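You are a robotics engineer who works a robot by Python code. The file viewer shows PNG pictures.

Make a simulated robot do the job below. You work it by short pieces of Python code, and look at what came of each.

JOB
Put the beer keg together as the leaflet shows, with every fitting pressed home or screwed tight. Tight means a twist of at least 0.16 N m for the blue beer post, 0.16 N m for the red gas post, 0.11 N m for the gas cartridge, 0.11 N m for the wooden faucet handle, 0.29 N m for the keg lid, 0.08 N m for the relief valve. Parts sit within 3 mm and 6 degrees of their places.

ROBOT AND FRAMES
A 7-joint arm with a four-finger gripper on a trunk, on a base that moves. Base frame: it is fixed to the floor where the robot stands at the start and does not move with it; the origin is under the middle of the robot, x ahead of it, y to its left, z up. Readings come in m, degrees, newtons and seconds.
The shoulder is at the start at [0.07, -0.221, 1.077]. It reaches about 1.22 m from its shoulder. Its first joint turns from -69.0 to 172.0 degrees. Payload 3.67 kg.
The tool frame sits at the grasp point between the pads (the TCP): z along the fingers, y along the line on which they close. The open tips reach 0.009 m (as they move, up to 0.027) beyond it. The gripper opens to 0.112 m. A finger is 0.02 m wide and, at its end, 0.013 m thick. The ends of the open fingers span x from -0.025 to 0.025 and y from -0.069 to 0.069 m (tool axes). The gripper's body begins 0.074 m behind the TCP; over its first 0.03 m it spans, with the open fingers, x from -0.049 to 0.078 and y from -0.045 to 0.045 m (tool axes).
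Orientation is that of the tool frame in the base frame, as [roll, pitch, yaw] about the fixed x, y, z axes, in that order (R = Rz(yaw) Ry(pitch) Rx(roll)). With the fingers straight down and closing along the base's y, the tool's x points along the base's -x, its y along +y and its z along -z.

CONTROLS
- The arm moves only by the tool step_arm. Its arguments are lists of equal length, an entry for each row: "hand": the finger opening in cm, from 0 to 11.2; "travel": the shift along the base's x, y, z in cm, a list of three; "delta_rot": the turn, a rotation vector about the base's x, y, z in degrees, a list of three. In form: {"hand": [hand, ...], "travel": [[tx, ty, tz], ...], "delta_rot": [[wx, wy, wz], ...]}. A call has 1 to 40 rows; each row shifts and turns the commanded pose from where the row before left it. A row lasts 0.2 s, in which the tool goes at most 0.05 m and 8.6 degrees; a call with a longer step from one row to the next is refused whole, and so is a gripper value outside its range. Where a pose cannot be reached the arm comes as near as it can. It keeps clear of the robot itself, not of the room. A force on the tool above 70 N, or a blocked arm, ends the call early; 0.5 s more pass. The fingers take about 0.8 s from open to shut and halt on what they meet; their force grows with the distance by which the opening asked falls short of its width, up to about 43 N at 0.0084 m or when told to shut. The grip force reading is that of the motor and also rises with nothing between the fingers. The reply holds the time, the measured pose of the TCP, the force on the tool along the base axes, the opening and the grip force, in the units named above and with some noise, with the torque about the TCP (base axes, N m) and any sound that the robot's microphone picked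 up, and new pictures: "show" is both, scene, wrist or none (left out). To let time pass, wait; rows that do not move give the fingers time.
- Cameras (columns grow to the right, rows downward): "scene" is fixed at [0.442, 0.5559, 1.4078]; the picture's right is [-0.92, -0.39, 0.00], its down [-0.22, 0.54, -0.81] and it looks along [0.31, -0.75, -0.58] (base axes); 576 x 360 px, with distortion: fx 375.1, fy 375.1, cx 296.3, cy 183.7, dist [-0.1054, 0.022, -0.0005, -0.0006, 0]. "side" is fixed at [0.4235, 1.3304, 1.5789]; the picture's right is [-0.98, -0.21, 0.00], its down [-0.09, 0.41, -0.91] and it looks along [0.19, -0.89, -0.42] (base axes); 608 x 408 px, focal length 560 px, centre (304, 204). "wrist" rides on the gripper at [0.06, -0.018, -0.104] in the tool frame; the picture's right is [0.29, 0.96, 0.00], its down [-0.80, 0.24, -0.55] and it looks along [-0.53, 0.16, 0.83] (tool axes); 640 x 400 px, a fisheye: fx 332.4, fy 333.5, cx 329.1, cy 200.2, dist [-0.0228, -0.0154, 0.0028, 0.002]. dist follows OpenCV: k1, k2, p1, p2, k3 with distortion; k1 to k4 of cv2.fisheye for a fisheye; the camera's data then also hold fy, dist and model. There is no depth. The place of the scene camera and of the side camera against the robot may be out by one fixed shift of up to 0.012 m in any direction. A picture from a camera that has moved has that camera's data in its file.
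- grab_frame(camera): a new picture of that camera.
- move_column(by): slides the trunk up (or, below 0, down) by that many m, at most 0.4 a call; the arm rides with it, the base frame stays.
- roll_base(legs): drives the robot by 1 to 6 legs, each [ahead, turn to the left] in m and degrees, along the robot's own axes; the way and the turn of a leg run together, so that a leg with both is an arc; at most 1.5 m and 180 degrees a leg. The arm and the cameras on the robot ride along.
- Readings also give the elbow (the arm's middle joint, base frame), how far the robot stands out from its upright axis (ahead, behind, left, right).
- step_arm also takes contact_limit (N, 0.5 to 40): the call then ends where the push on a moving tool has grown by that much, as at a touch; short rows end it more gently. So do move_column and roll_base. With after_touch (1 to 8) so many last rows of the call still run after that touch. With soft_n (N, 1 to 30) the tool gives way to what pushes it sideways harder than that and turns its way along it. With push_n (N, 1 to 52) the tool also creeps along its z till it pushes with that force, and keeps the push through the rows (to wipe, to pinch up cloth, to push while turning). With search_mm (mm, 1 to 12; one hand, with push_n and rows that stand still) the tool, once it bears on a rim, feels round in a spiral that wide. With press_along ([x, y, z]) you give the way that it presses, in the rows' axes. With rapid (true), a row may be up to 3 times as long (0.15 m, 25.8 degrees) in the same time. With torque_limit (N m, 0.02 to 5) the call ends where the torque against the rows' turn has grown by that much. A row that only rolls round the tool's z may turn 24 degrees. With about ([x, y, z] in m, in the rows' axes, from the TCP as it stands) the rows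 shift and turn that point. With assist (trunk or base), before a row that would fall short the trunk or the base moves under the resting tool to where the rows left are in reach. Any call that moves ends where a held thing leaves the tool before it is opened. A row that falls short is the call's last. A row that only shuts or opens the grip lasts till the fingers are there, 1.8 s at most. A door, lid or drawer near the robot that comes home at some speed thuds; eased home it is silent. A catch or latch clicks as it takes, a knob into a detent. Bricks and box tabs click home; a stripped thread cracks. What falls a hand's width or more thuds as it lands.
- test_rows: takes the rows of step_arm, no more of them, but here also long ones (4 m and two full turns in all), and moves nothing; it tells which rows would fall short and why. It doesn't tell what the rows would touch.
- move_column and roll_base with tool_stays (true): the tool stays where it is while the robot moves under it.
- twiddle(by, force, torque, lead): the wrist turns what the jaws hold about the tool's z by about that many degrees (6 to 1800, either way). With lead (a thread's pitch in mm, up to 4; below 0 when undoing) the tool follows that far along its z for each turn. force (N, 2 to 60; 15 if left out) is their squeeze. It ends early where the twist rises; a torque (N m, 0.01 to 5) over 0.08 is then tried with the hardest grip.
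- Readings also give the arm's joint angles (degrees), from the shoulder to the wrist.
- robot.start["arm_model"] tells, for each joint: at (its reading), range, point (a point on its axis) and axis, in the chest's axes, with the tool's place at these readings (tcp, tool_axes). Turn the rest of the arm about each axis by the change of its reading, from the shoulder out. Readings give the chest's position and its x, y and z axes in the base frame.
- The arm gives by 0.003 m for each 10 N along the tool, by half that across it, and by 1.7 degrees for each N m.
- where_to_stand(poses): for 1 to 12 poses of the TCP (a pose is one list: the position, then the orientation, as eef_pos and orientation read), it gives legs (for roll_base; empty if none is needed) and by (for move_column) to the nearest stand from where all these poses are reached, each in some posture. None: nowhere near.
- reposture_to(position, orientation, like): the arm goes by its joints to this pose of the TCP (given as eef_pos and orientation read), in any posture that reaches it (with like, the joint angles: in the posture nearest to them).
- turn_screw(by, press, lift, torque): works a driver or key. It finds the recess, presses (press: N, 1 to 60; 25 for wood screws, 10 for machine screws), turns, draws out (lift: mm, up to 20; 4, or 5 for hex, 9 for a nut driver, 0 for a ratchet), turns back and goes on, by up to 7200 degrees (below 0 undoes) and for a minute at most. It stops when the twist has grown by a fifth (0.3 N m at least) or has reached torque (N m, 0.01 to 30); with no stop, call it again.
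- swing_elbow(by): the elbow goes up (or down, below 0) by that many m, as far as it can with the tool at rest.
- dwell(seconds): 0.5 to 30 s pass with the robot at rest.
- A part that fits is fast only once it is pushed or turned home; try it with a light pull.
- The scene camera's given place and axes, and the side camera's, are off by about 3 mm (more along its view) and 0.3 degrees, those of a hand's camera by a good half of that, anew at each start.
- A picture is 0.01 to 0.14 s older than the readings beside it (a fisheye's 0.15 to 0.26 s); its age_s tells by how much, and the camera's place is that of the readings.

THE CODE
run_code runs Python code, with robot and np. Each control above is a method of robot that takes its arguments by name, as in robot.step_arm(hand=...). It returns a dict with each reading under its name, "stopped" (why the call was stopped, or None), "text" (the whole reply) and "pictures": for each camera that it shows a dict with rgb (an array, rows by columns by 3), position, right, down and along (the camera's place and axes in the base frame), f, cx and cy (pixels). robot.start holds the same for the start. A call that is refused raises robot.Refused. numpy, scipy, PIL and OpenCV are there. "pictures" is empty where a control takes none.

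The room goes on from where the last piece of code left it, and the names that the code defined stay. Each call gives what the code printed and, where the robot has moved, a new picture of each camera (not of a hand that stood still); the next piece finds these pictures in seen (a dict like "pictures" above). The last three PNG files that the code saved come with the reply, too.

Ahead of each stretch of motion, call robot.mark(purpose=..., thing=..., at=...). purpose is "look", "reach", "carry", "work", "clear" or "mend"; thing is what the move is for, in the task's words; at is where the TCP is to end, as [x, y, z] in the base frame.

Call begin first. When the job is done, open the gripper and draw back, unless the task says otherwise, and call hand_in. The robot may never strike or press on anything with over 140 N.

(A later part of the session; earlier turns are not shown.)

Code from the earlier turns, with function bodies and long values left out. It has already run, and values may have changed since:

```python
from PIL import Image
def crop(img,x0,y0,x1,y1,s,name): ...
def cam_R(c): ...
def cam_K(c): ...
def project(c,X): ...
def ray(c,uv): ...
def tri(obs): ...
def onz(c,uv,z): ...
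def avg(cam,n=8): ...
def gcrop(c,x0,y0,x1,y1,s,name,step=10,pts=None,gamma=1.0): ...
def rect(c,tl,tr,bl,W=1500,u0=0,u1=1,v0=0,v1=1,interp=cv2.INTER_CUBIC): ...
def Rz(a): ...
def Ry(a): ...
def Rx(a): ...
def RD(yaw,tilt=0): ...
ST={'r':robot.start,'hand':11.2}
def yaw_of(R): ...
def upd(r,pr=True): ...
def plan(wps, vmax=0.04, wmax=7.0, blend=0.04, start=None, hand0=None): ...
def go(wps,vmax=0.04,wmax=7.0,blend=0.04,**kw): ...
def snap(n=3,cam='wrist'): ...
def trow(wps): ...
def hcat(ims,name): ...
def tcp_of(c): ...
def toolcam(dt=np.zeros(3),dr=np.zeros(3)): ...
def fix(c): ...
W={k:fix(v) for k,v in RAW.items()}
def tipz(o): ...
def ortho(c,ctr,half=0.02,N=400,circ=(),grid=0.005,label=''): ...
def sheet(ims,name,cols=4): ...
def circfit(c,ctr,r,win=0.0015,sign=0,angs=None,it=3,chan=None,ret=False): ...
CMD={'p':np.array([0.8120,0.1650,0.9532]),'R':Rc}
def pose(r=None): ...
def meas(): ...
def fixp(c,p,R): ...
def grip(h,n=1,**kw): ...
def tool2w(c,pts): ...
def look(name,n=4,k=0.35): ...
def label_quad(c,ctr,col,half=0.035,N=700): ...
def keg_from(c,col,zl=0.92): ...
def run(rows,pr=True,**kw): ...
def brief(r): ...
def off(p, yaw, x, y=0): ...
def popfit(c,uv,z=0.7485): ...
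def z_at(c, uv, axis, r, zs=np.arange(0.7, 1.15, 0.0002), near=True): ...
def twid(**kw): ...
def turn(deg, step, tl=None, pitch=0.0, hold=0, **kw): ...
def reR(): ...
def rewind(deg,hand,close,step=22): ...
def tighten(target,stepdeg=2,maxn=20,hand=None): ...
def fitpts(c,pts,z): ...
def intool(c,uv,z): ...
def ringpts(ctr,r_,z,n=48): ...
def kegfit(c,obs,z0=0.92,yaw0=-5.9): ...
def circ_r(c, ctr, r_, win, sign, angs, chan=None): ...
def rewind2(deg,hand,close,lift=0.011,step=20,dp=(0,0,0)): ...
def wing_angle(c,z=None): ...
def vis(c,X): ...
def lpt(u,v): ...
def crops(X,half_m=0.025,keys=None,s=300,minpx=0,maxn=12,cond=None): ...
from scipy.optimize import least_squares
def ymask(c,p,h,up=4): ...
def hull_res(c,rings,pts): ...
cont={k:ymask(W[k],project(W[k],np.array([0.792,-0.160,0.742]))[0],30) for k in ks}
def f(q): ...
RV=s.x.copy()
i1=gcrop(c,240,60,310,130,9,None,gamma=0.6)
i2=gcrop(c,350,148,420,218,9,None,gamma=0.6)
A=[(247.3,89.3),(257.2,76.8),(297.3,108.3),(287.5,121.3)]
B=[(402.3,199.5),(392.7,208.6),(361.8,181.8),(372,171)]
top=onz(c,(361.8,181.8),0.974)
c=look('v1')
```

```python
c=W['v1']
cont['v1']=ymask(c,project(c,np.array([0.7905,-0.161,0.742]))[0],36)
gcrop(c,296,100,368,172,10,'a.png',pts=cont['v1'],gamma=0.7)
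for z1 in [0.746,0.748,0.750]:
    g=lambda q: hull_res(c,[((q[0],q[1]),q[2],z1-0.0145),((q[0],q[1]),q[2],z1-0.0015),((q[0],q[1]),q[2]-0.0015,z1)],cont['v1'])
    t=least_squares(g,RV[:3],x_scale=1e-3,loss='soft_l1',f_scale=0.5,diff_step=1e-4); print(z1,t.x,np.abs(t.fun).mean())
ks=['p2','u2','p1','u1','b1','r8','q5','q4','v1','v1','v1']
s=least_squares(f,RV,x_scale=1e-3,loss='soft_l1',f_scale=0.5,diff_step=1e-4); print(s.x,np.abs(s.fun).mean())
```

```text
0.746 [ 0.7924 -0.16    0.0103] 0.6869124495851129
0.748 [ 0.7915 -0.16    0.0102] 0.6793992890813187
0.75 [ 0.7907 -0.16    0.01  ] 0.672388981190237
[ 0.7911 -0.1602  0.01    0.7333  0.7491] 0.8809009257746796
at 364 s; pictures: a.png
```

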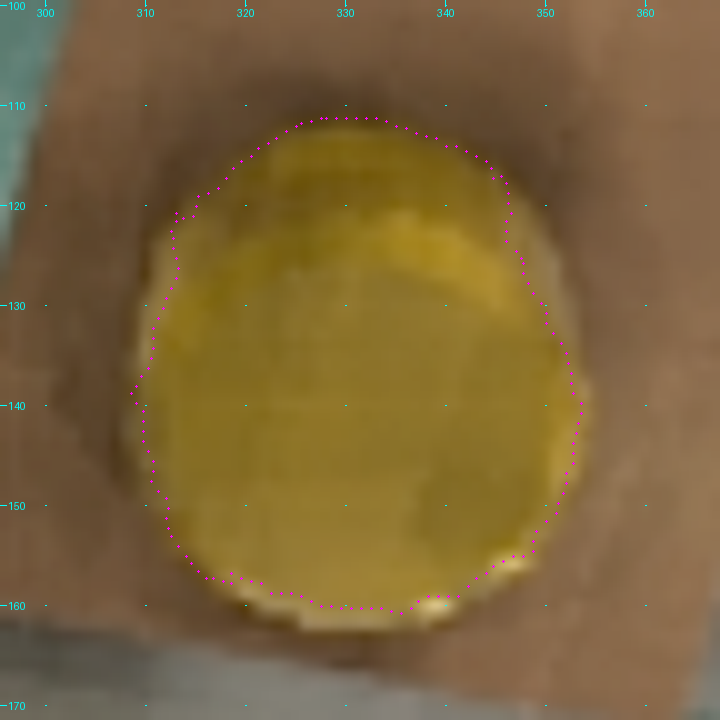

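```python
pts=np.array([(308,141),(354.5,140),(331,162.7),(330,112),(314,157),(348,156.5),(311,122),(350,123)])
g=lambda q: hull_res(c,[((q[0],q[1]),q[2],q[3]),((q[0],q[1]),q[2],0.749-0.0012),((q[0],q[1]),q[2]-0.0012,0.749)],pts)
t=least_squares(g,RV[:4],x_scale=1e-3,diff_step=1e-4); print(t.x,t.fun.round(1))
x,y=t.x[:2]
go([((x,y,0.7690),RD(-16),3.0)],vmax=0.012)
grip(1.1)
c=look('v2'); gcrop(c,240,80,430,260,5,'a.png',gamma=0.7)
```

```text
[ 0.7914 -0.1603  0.0109  0.7358] [-0.6  0.3 -0.4 -0.1  0.3  0.2  0.6 -0.3]
t=364.6 p=[ 0.7925 -0.1605  0.7704] yaw=-15.2 z=[-0.0005 -0.0017] F=[0.8, -0.7, 0.5] T=[0.01, -0.02, 0.0] open=0.0301 grip=0.2 q=[127.8, 1.0, 7.9, 95.0, -12.6, -33.7, 29.9] | joints allow a turn about the tool's z of: [130.0, -240.0]
t=365.3 p=[ 0.7928 -0.161   0.7709] yaw=-15.6 z=[-0.0009 -0.0034] F=[0.3, 0.4, 0.2] T=[-0.01, -0.02, -0.02] open=0.0187 grip=28.5 q=[127.8, 1.0, 7.8, 95.0, -12.5, -33.7, 30.0] | mean force: [-0.19, -0.13, -0.29] | joints allow a turn about the tool's z of: [130.0, -240.0]
v2 at [ 0.7916 -0.1604  0.7695] meas-cmd mm [ 0.6 -0.4  1.3] rot [-0.13  0.11  0.4 ]
at 365 s; pictures: scene, wrist, side, a.png
```

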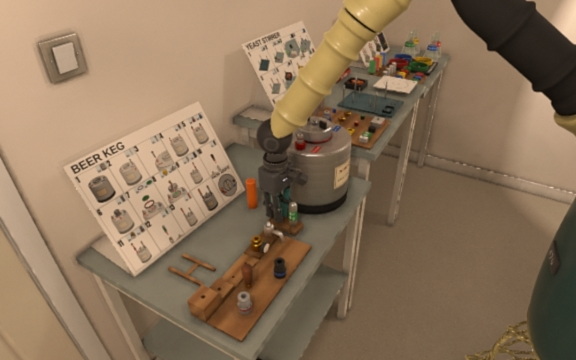

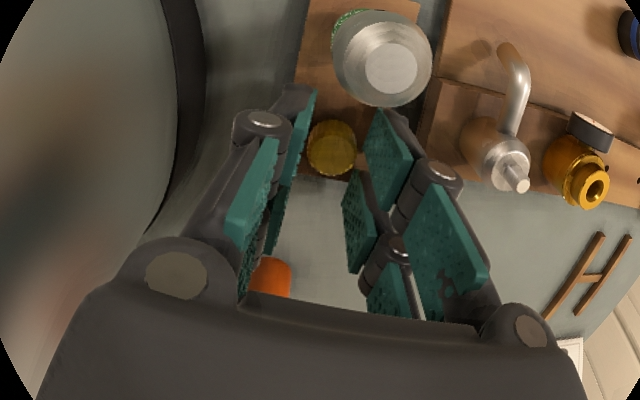

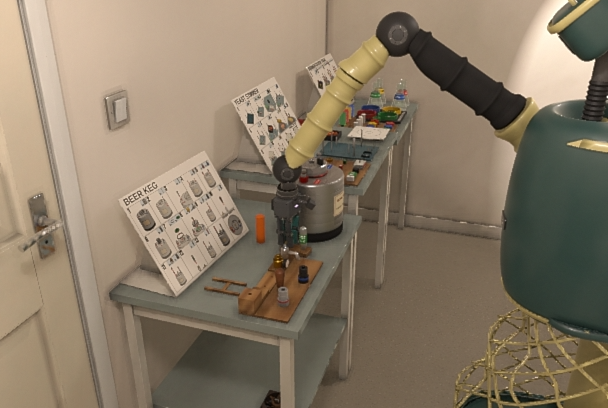

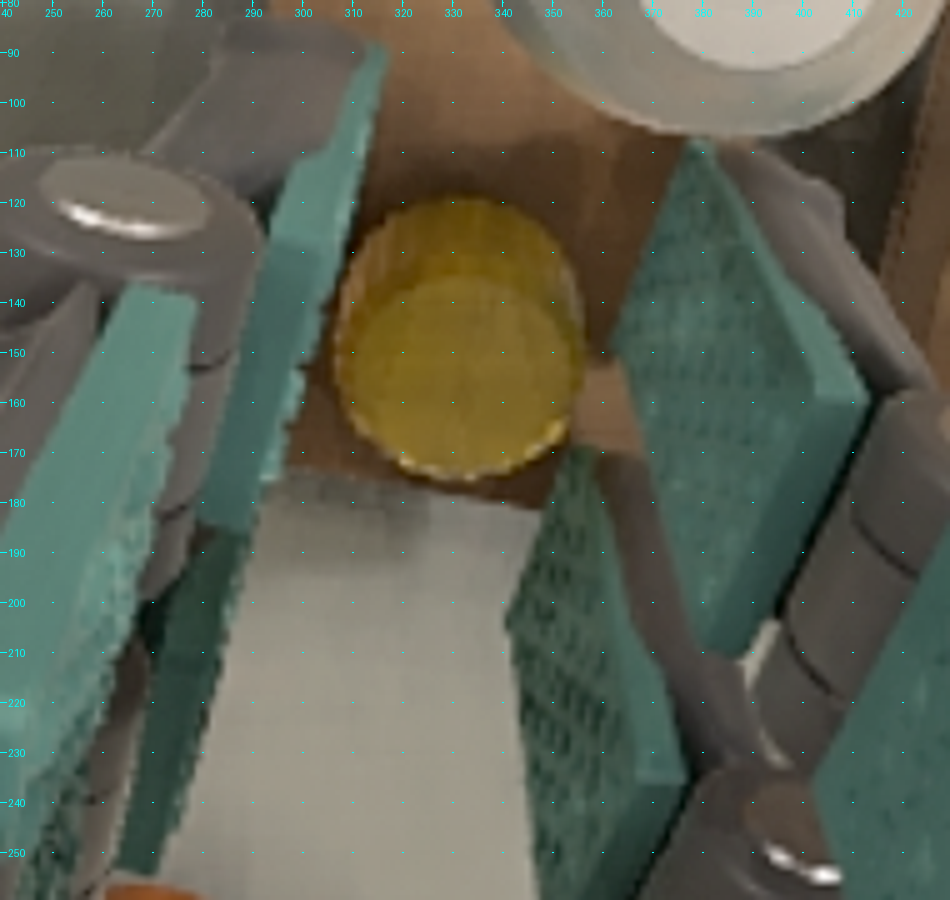

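```python
robot.mark(purpose="carry",thing="relief valve",at=[0.7526,-0.3266,1.008])
x,y=CMD['p'][:2]
go([((x,y,0.795),RD(-16),None)],vmax=0.02)
c=look('v3',k=0.2); gcrop(c,240,80,430,260,5,'a.png',gamma=0.7)
sc=avg('scene',8); p=project(sc,np.array([x,y,0.76]))[0].astype(int); gcrop(sc,p[0]-30,p[1]-30,p[0]+30,p[1]+30,12,'b.png',gamma=0.7)
```

```text
t=366.3 p=[ 0.7929 -0.1619  0.7948] yaw=-15.6 z=[-0.0009 -0.0034] F=[-0.1, 0.6, 0.6] T=[0.0, -0.01, 0.0] open=0.0187 grip=35.3 q=[130.0, 1.3, 8.0, 95.4, -12.2, -35.6, 29.7] | joints allow a turn about the tool's z of: [120.0, -240.0]
v3 at [ 0.7918 -0.1606  0.795 ] meas-cmd mm [ 0.7 -1.2  0.2] rot [-0.12  0.06  0.39]
at 366 s; pictures: scene, wrist, side, a.png, b.png
```

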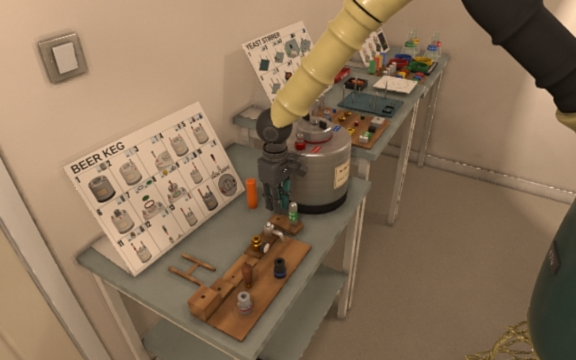

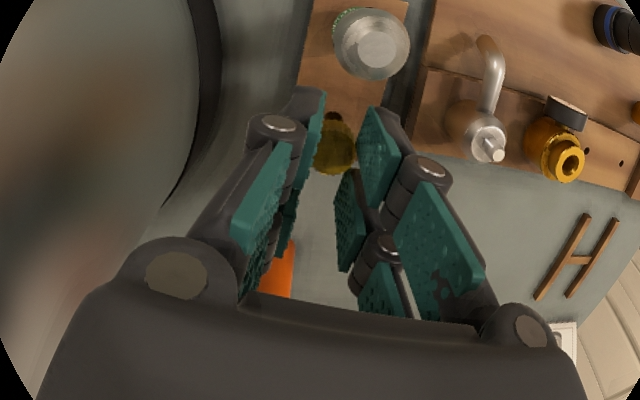

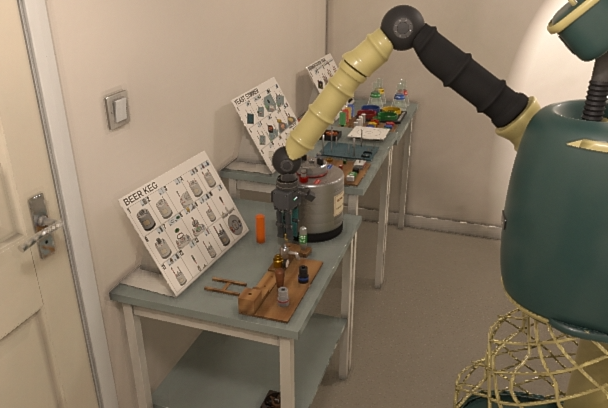

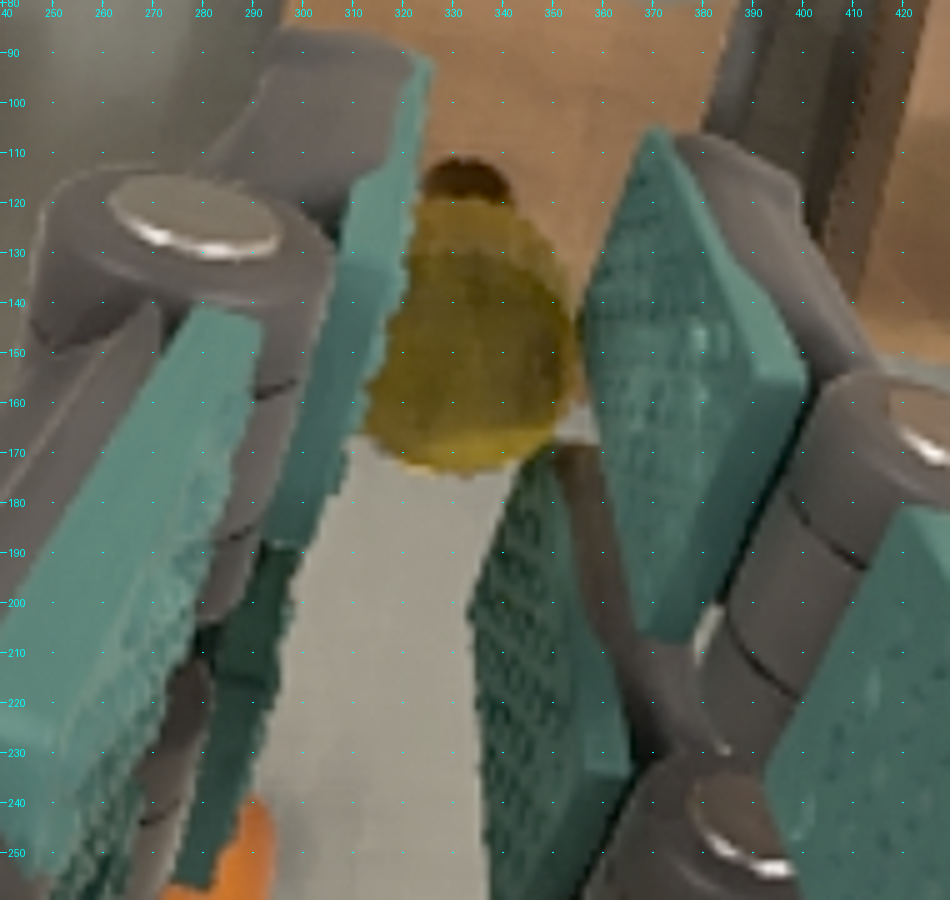

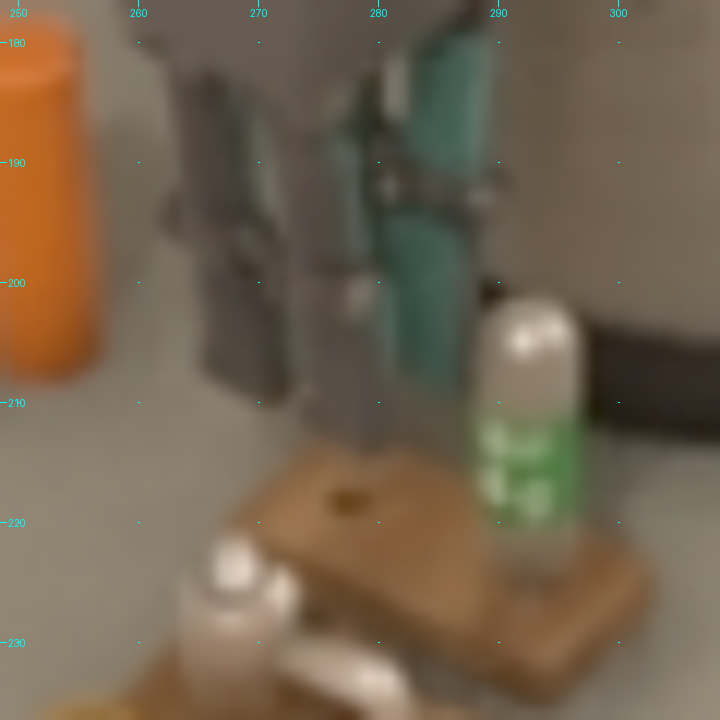

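```python
x,y=CMD['p'][:2]
go([((x,y,0.93),RD(-16),None),((x-0.002,y-0.005,1.045),RD(25),None),((0.7526,-0.3266,1.048),RD(125),None),((0.7526,-0.3266,1.026),RD(150),None)],wmax=8.0,blend=0.035)
c=look('v4'); gcrop(c,240,60,430,240,5,'a.png',gamma=0.8)
sc=avg('scene',10); p=project(sc,np.array([0.7526,-0.3266,0.98]))[0].astype(int); i1=gcrop(sc,p[0]-25,p[1]-25,p[0]+25,p[1]+25,12,None,gamma=0.7)
sd=avg('side',10); p=project(sd,np.array([0.7526,-0.3266,0.98]))[0].astype(int); i2=gcrop(sd,p[0]-25,p[1]-25,p[0]+25,p[1]+25,12,None,gamma=0.7); hcat([i1,i2],'b.png')
```

```text
t=372.1 p=[ 0.7537 -0.3282  1.0257] yaw=150.4 z=[-0.0022  0.0032] F=[0.2, -0.6, -0.2] T=[0.0, 0.01, -0.01] open=0.0177 grip=24.7 q=[141.2, 41.5, 34.1, 98.2, -54.8, -72.0, -117.9] | joints allow a turn about the tool's z of: [320.0, -60.0]
v4 at [ 0.7527 -0.3269  1.0258] meas-cmd mm [ 0.4 -1.  -0.5] rot [0.15 0.03 0.36]
at 372 s; pictures: scene, wrist, side, a.png, b.png
```

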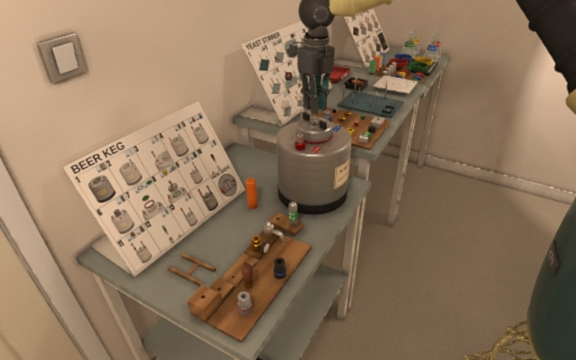

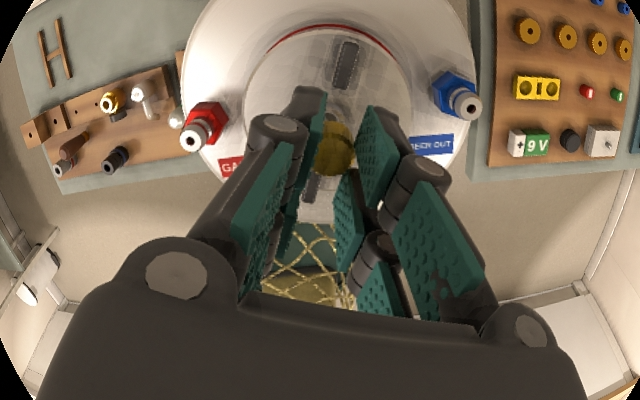

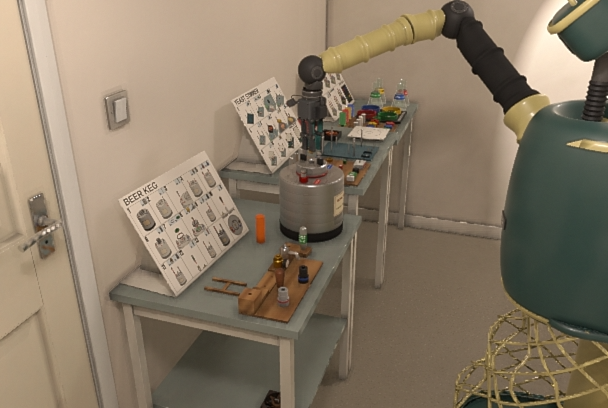

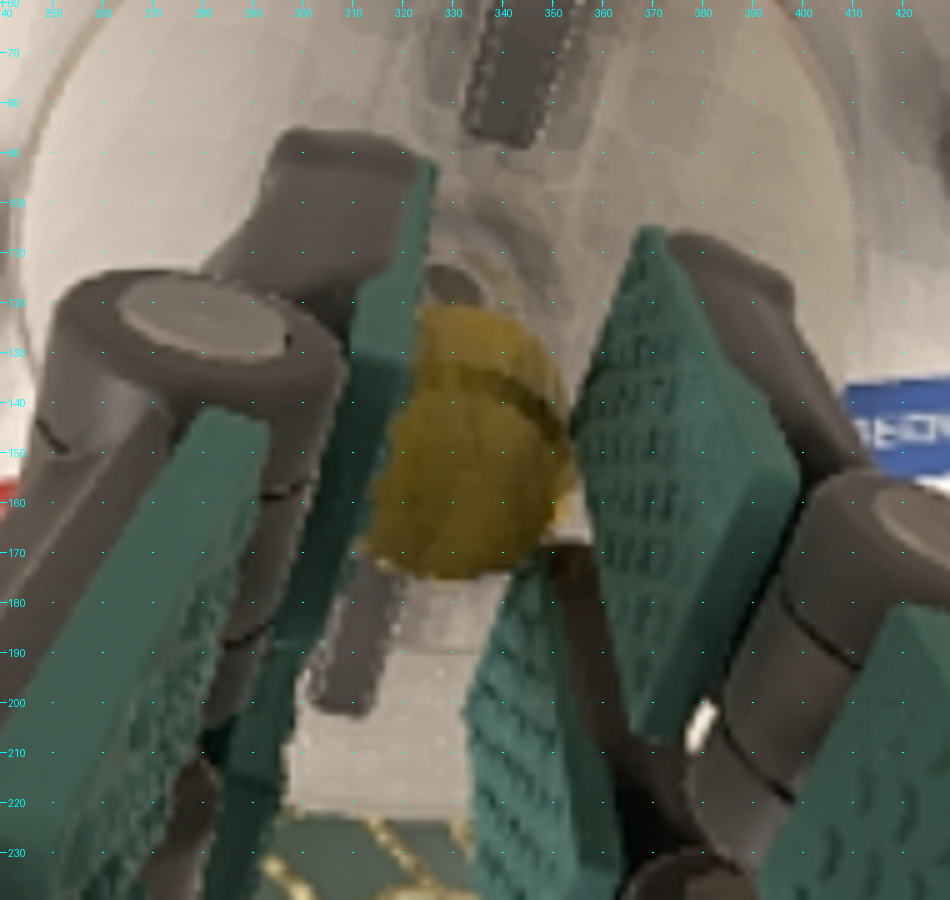

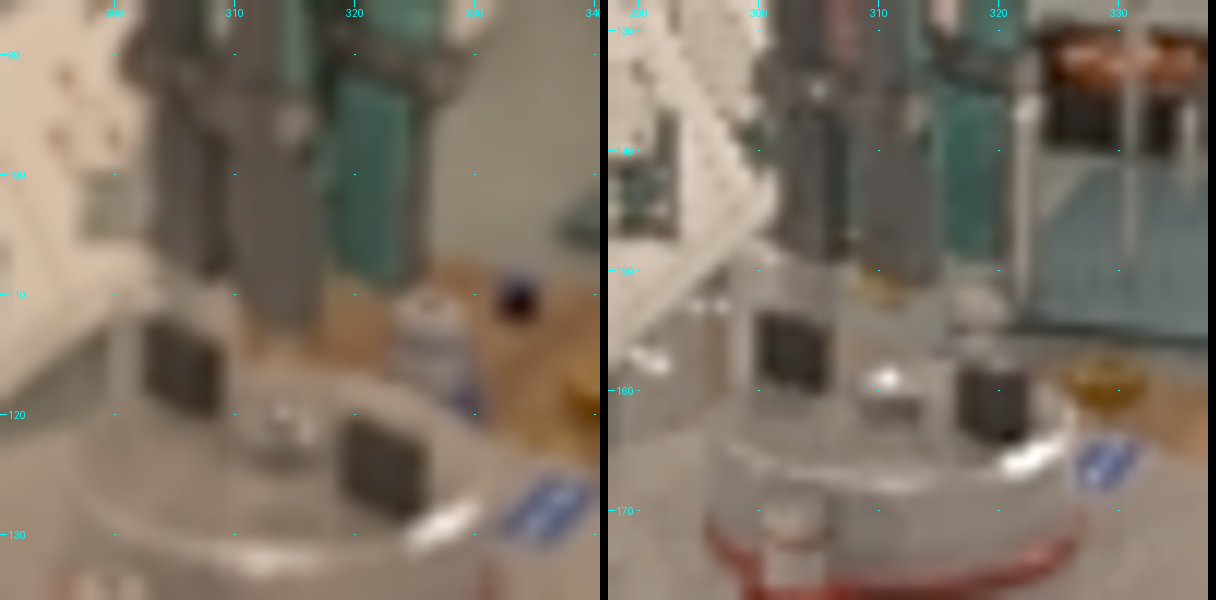

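```python
c=look('v5',n=6)
def knob(c,zt=0.0200,dx=0,dy=0,r=0.0105):
    P=c['P']+c['R']@np.array([dx,dy,0]); z=P[2]-zt
    return np.vstack([project(c,np.array(ringpts(P,r,z-0.0012,40))),project(c,np.array(ringpts(P,r,z-0.015,40)))])
ims=[]
for k in ['v3','v5']:
    cc=W[k]; pts=knob(cc)
    if k=='v5': pts=np.vstack([pts,project(cc,np.array(ringpts((0.7526,-0.3266),0.009,0.964,30))),project(cc,np.array(ringpts((0.7526,-0.3266),0.0053,0.964,20)))])
    ims.append(gcrop(cc,300,98,368,186,10,None,pts=pts,gamma=0.7))
hcat(ims,'a.png')
print(circfit(c,(0.7526,-0.3266,0.9535),0.0481,win=0.0015,angs=np.arange(-100,70,3)))
for col in 'rb':
    p0={'r':(0.7606,-0.2448),'b':(0.7438,-0.4080)}[col]
    print(col,circfit(c,(*p0,0.958),0.0075,win=0.0015),circfit(c,(*p0,0.958),0.003,win=0.001))
print(ST['r']['opening'])
```

```text
v5 at [ 0.7528 -0.3272  1.0257] meas-cmd mm [ 0.2 -0.6 -0.3] rot [0.15 0.03 0.36]
(array([ 0.7564, -0.3268,  0.9535]), np.float64(0.04611539207270267), 0.526373980554034, 56)
r (array([ 0.7613, -0.244 ,  0.958 ]), np.float64(0.007075000838212736), 0.06715334244033902, 72) (array([ 0.7612, -0.2439,  0.958 ]), np.float64(0.0027514864510545683), 0.09342605547956101, 72)
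b (array([ 0.7439, -0.4078,  0.958 ]), np.float64(0.007057549422891063), 0.13232260616844987, 72) (array([ 0.7439, -0.4078,  0.958 ]), np.float64(0.0028100447663841352), 0.10130820659924059, 72)
0.0177
at 372 s; pictures: a.png
```

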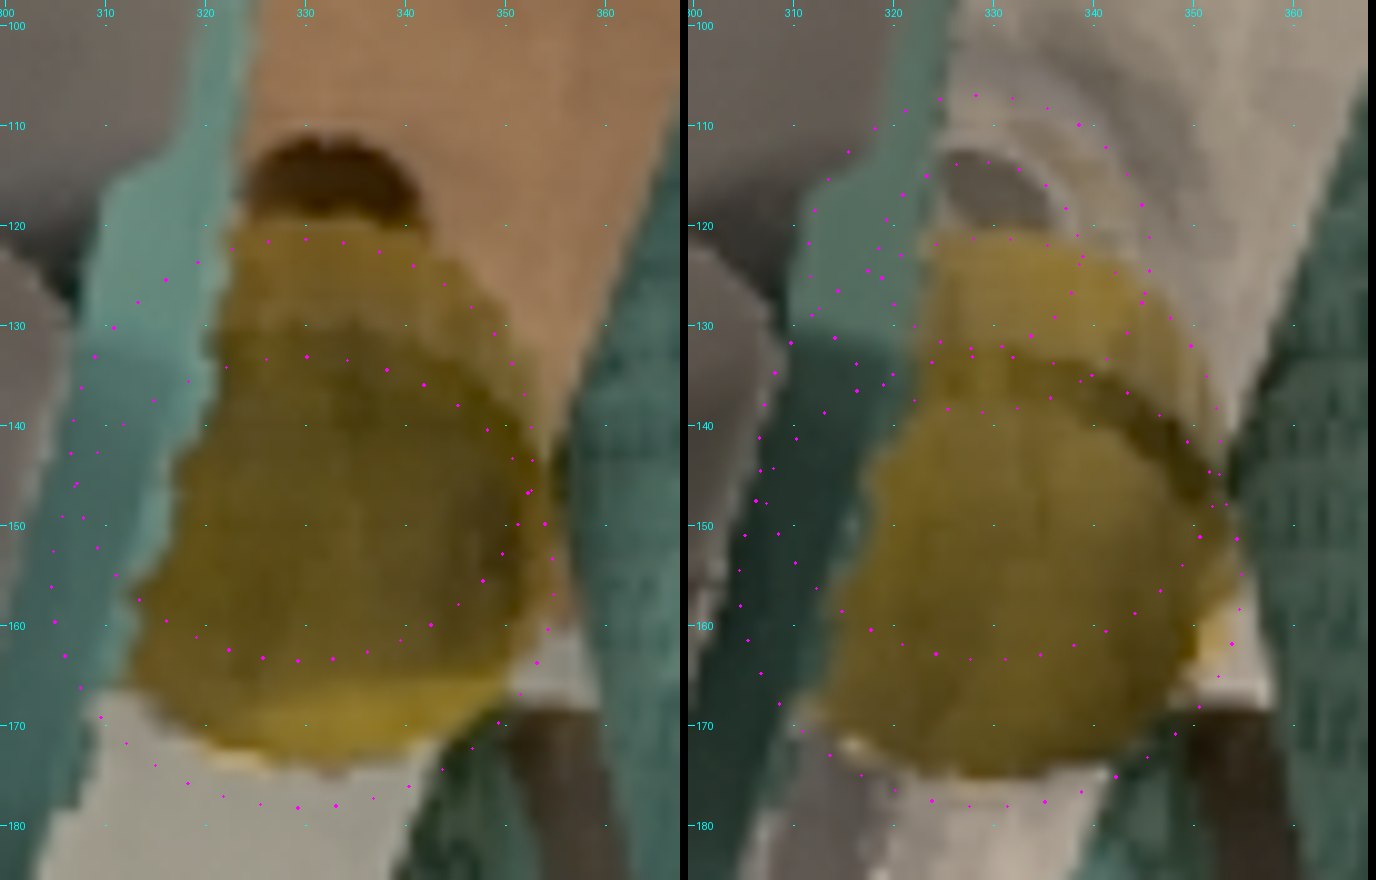

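```python
def rr(c,pts,ct,r,z):
    P=np.array([onz(c,uv,z) for uv in pts]); return (np.hypot(P[:,0]-ct[0],P[:,1]-ct[1])-r)*1000
def g(q):
    ct=(c['P']+c['R']@np.array([q[0],q[1],0]))[:2]; z=c['P'][2]-q[2]
    return np.r_[rr(c,[(325,120.3),(332,120.5),(340,123),(347,128.5),(351,136)],ct,0.0106,z-q[3]),rr(c,[(325,132),(332,132.5),(340,135.5),(347,140),(318,173),(325,175),(332,175.3),(340,174)],ct,0.0106,z-0.0012),q[0]*500]
t=least_squares(g,[0,0,0.02,0.015],x_scale=1e-3); print(t.x,t.fun.round(1))
R=RD(150)
go([((0.7527,-0.3261,1.014),R,None)],vmax=0.012)
r=go([((0.7527,-0.3261,0.999),R,None)],vmax=0.002,contact_limit=4)
print(r['stopped'])
c=look('v6'); gcrop(c,240,60,430,240,5,'a.png',gamma=0.8)
```

```text
[-0.0012 -0.0001  0.0241  0.0153] [ 0.1 -0.1 -0.   0.   0.1 -0.  -0.3 -0.5 -0.3 -0.4 -0.4 -0.2  0.2 -0.6]
t=373.0 p=[ 0.7529 -0.3263  1.0135] yaw=150.7 z=[-0.0015  0.0009] F=[0.2, -0.6, -0.9] T=[0.0, -0.03, -0.01] open=0.0177 grip=24.6 q=[140.2, 41.9, 34.5, 98.7, -55.9, -71.4, -117.6] | joints allow a turn about the tool's z of: [320.0, -60.0]
t=375.4 p=[ 0.7521 -0.3269  1.0025] yaw=150.7 z=[-0.003   0.0017] F=[0.2, -1.8, -0.2] T=[-0.06, 0.04, -0.03] open=0.0177 grip=24.9 q=[139.7, 41.8, 34.1, 99.0, -56.2, -70.4, -117.4] | joints allow a turn about the tool's z of: [320.0, -60.0] | stopped in row 10: the force on the tool changed by as much as was asked; the commanded pose now lies on the row's line, as far along as the tool got
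  rebased [ 0.7527 -0.3261  1.0018] meas [ 0.752  -0.3267  1.0018]
stopped in row 10: the force on the tool changed by as much as was asked; the commanded pose now lies on the row's line, as far along as the tool got
v6 at [ 0.7525 -0.3263  1.0018] meas-cmd mm [-0.7 -0.6  0. ] rot [0.06 0.12 0.68]
at 375 s; pictures: scene, wrist, side, a.png
```

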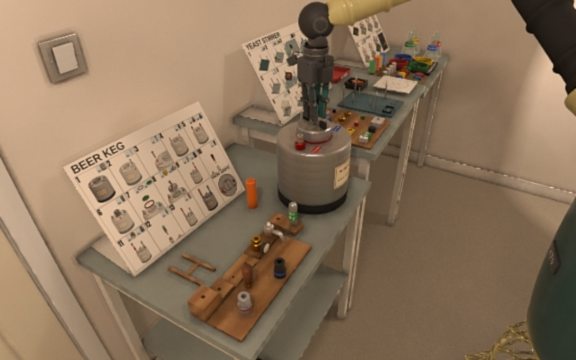

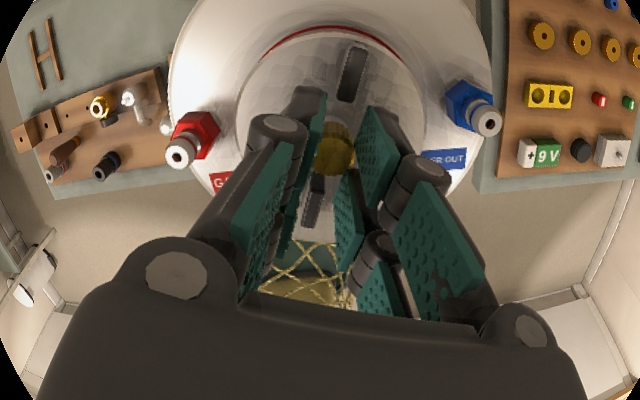

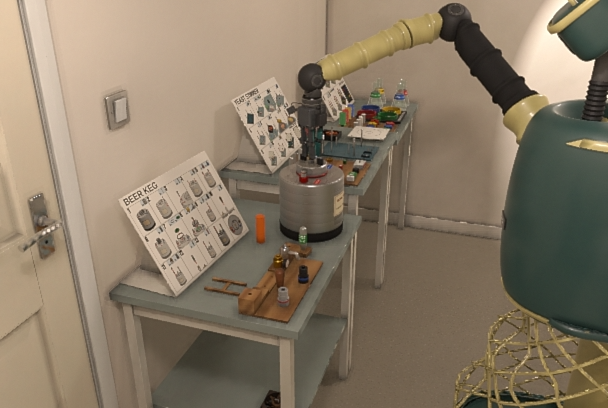

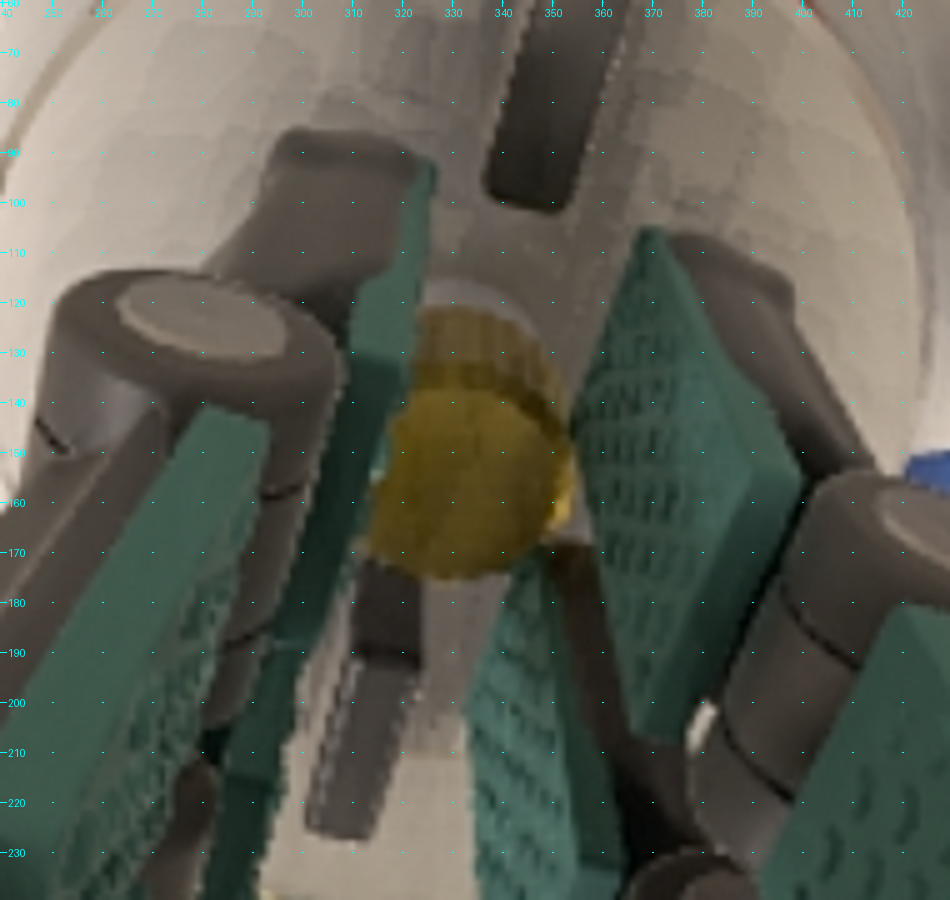

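```python
c=look('v7',n=8)
i1=gcrop(c,322,36,382,110,9,None,gamma=0.7); i2=gcrop(c,285,165,345,239,9,None,gamma=0.7); hcat([i1,i2],'a.png')
c5=W['v5']
i1=gcrop(c5,318,30,378,104,9,None,gamma=0.7); i2=gcrop(c5,285,150,345,224,9,None,gamma=0.7); hcat([i1,i2],'b.png')
o=0.0177/2
tp=[c['P']+c['R']@np.array([x,y,0.0268]) for x in (0.02515,0.00515,-0.00515,-0.02515) for y in (-o,o)]
gcrop(c,280,75,400,225,6,'c.png',pts=project(c,np.array(tp)),gamma=0.7)
```

```text
v7 at [ 0.7523 -0.3264  1.0018] meas-cmd mm [-0.4 -0.4  0. ] rot [0.06 0.12 0.68]
at 375 s; pictures: a.png, b.png, c.png
```

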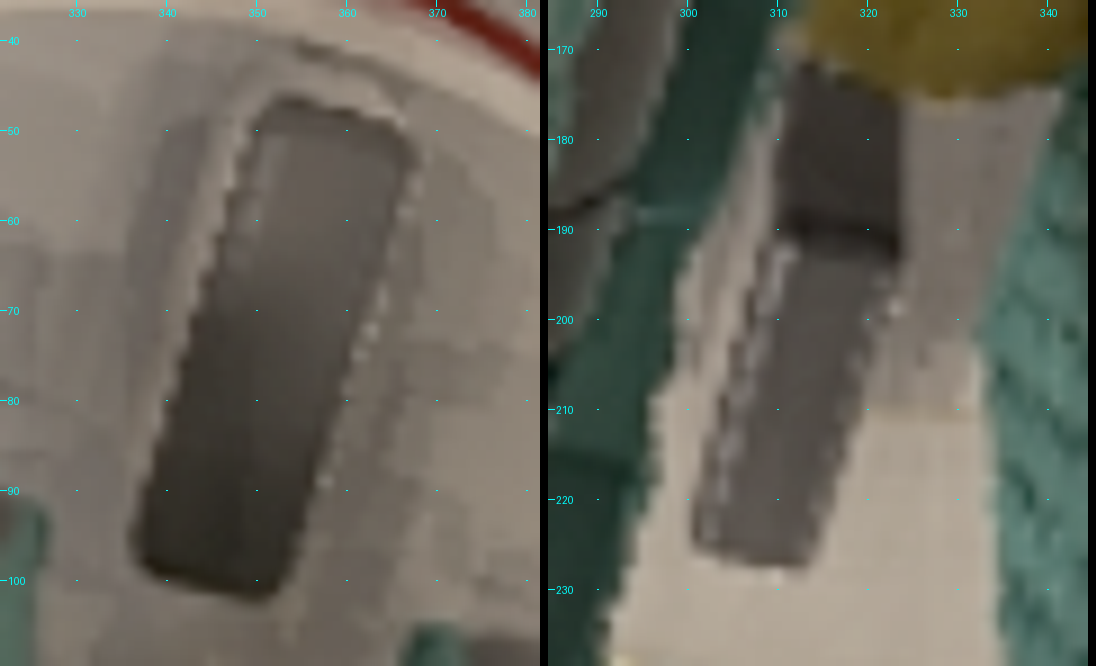

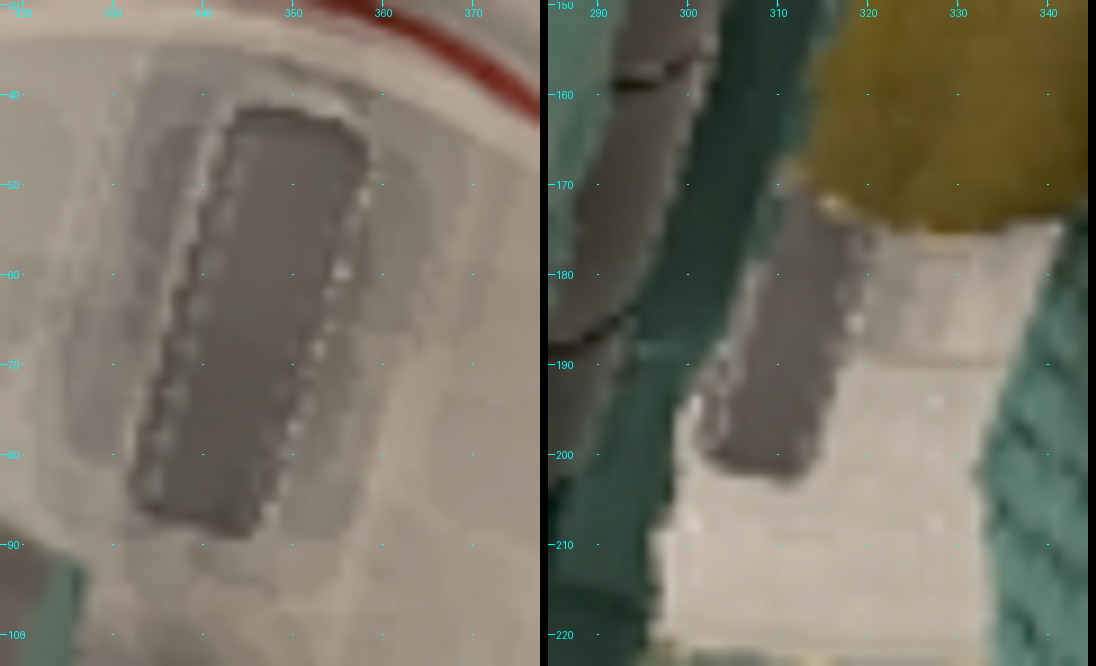

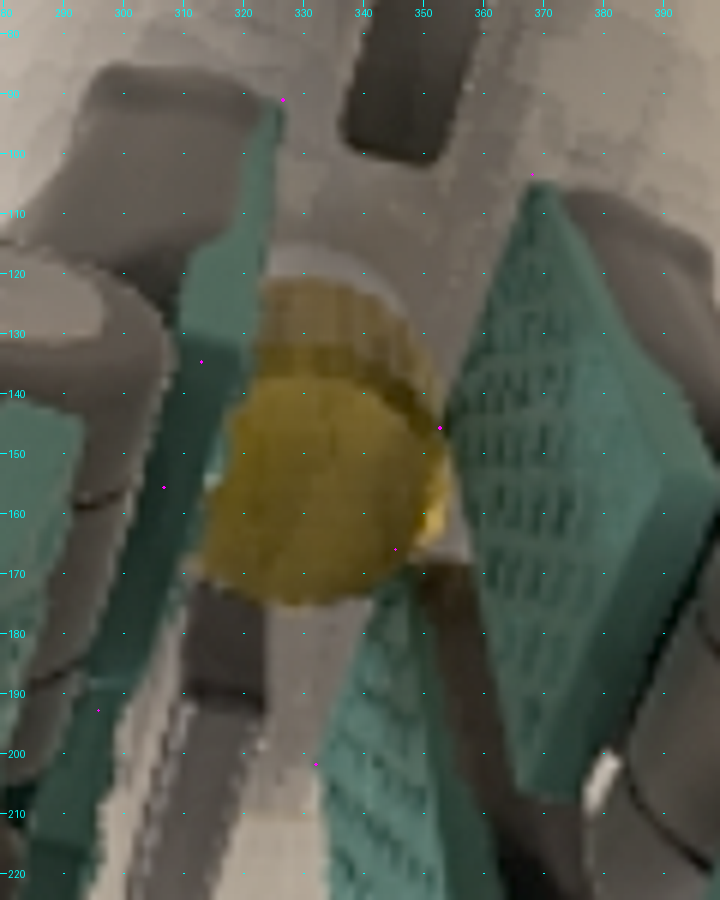

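```python
obs={'v7':[(+1,'o',(359,47.6)),(+1,'i',(344.3,101.2)),(-1,'i',(316.7,191.2)),(-1,'o',(306.8,227.2))],
     'v5':[(+1,'o',(351.2,42.0)),(+1,'i',(338.7,88.4)),(-1,'o',(307,202.3))],
     'v0':[(-1,'o',(252.3,83.1)),(-1,'i',(292.4,114.8)),(+1,'o',(397.5,204.0)),(+1,'i',(367,176.4))]}
def g(q,keys,fix=None):
    out=[]; ro=q[4] if fix is None else fix
    for k in keys:
        for s_,w,uv in obs[k]:
            r_=ro if w=='o' else q[5]
            X=np.array([q[0]+s_*r_*np.cos(q[2]),q[1]+s_*r_*np.sin(q[2]),q[3]]); out+=list(project(W[k],X)[0]-uv)
    return np.array(out)
q0=[0.7526,-0.3264,np.radians(-27.7),0.974,0.045,0.0225]
t=least_squares(g,q0,args=(['v7','v5','v0'],),x_scale=1e-3); print(t.x,t.fun.round(1))
for k in obs:
    for ro in (0.044,0.045,0.046):
        t=least_squares(g,q0,args=([k],ro),x_scale=1e-3); print(k,ro,t.x.round(4),'below TCP',round(W[k]['P'][2]-t.x[3],4),np.abs(t.fun).max().round(1))
```

```text
[ 0.753  -0.3264 -0.4813  0.9742  0.0451  0.0224] [-0.3  0.8 -1.2 -0.5  0.3 -0.3 -0.3  0.6  1.5  1.   1.  -0.6  1.1  0.1 -0.3 -0.8  0.8  0.3  1.1 -0.5  0.2  0.1]
v7 0.044 [ 0.7546 -0.3269 -0.4835  0.9776  0.045   0.0218] below TCP 0.0242 0.7
v7 0.045 [ 0.7533 -0.3266 -0.4835  0.9747  0.045   0.0223] below TCP 0.0271 0.7
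v7 0.046 [ 0.752  -0.3263 -0.4835  0.9718  0.045   0.0228] below TCP 0.03 0.7
v5 0.044 [ 0.7551 -0.3263 -0.48    0.9787 -1.318   0.0213] below TCP 0.047 0.4
v5 0.045 [ 0.7538 -0.326  -0.48    0.9752  0.045   0.0218] below TCP 0.0505 0.4
v5 0.046 [ 0.7524 -0.3257 -0.48    0.9718  0.045   0.0222] below TCP 0.0539 0.4
v0 0.044 [ 0.7526 -0.3255 -0.4837  0.9766  0.045   0.0222] below TCP 0.0286 0.5
v0 0.045 [ 0.7529 -0.3268 -0.4837  0.9736  0.0449  0.0227] below TCP 0.0316 0.5
v0 0.046 [ 0.7533 -0.3281 -0.4837  0.9706  0.0448  0.0232] below TCP 0.0346 0.5
at 375 s; pictures: none, as the robot has not moved
```

```python
robot.mark(purpose="work",thing="relief valve",at=[0.7528,-0.3264,1.003])
CMD['p']=np.array([0.7525,-0.3263,1.0018])
run({'hand':[2.3,2.3,1.1],'travel':[[0,0,0],[0.02,0,0.17],[0,0,0]],'delta_rot':[[0,0,0]]*3})
r=turn(48,4,tl=0.06,pitch=1.0)
print(r['stopped'])
c=look('v8',n=6,k=0.1); gcrop(c,260,30,430,240,5,'a.png',gamma=0.7)
```

```text
t=377.3 p=[ 0.7521 -0.3269  1.003 ] yaw=150.6 z=[-0.003   0.0017] F=[-3.3, -2.4, -0.1] T=[-0.11, 0.13, -0.05] open=0.0177 grip=25.1 q=[139.7, 41.8, 34.1, 99.0, -56.2, -70.4, -117.4] | joints allow a turn about the tool's z of: [320.0, -60.0]
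t=380.0 p=[ 0.7522 -0.327   1.0029] yaw=102.9 z=[-0.0034 -0.0008] F=[-3.7, -1.2, 1.0] T=[-0.05, -0.06, 0.01] open=0.0177 grip=25.0 q=[143.7, 36.3, 25.8, 98.9, -49.1, -65.2, -74.1] | joints allow a turn about the tool's z of: [270.0, -110.0]
  turned 48.0 yaw now 102.0
None
v8 at [ 0.7528 -0.3263  1.0033] meas-cmd mm [ 0.6 -0.4 -0.8] rot [-0.02  0.19  0.91]
at 380 s; pictures: scene, wrist, side, a.png
```

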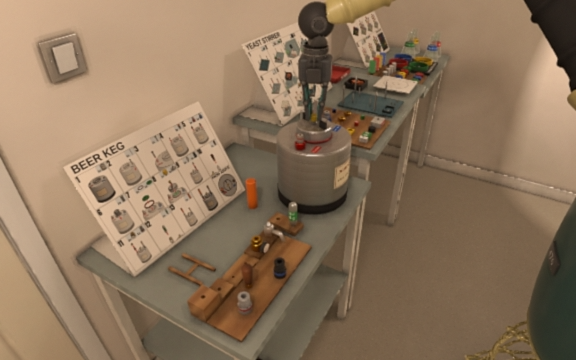

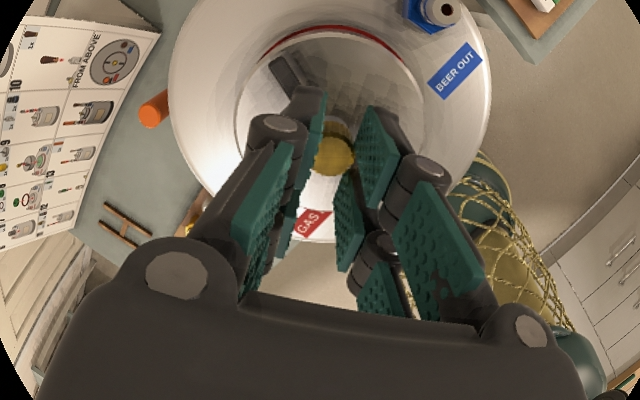

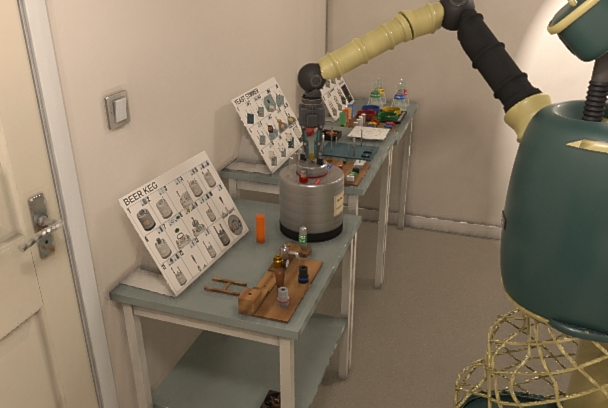

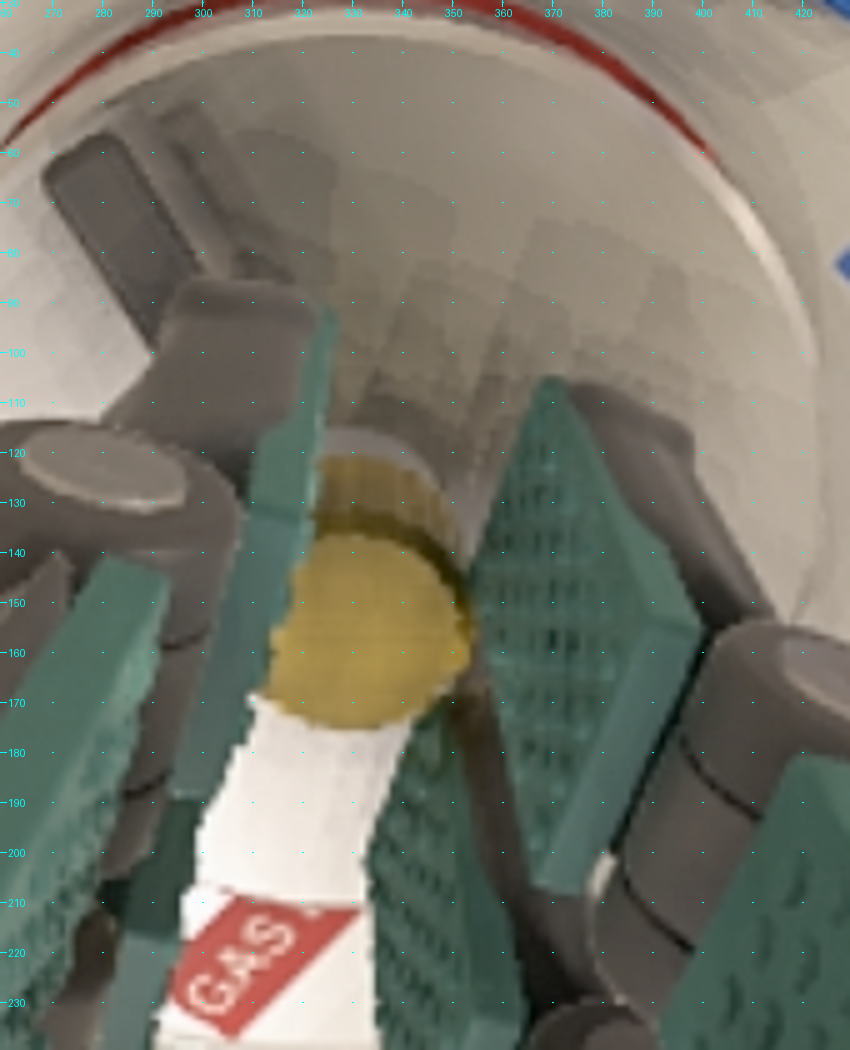

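```python
def turn2(deg,step,tl=None,pitch=0.0,dp=(0,0,0),**kw):
    n=int(np.ceil(abs(deg)/step)); d=deg/n; h=ST['hand']; y0=yaw_of(CMD['R']); dp=np.array(dp,float)
    tr=np.array([[0,0,-pitch/10*d/360]]*n,float); m_=min(3,n); tr[:m_]+=dp*100/m_
    rows={'hand':[h]*n,'travel':tr.tolist(),'delta_rot':[[0,0,-d]]*n}
    if tl: kw['torque_limit']=tl
    p0=CMD['p']+dp
    r=run(rows,**kw)
    if r['stopped']:
        m=meas(); CMD['R']=RD(yaw_of(m[1])); CMD['p']=np.r_[p0[:2],m[0][2]]
    print('  turned',round((y0-yaw_of(CMD['R']))%360,1),'yaw now',round(yaw_of(CMD['R']),1),'CMD',CMD['p'])
    return r
r=turn2(252,9,tl=0.06,pitch=1.0,dp=(-0.0005,-0.0001,0))
c=look('v9',n=6,k=0.1); gcrop(c,260,30,430,240,5,'a.png',gamma=0.7)
```

```text
t=385.9 p=[ 0.7521 -0.3268  1.0023] yaw=-149.6 z=[0.003  0.0018] F=[-3.4, -4.3, -0.7] T=[-0.04, 0.03, 0.02] open=0.0177 grip=25.4 q=[145.0, -10.7, -22.5, 99.1, 26.7, -53.6, 119.7] | joints allow a turn about the tool's z of: [20.0, -360.0]
  turned 252.0 yaw now -150.0 CMD [ 0.7523 -0.3264  1.0026]
v9 at [ 0.7522 -0.3264  1.0025] meas-cmd mm [-0.2  0.7 -0.9] rot [ 0.14 -0.15  0.34]
at 386 s; pictures: scene, wrist, side, a.png
```

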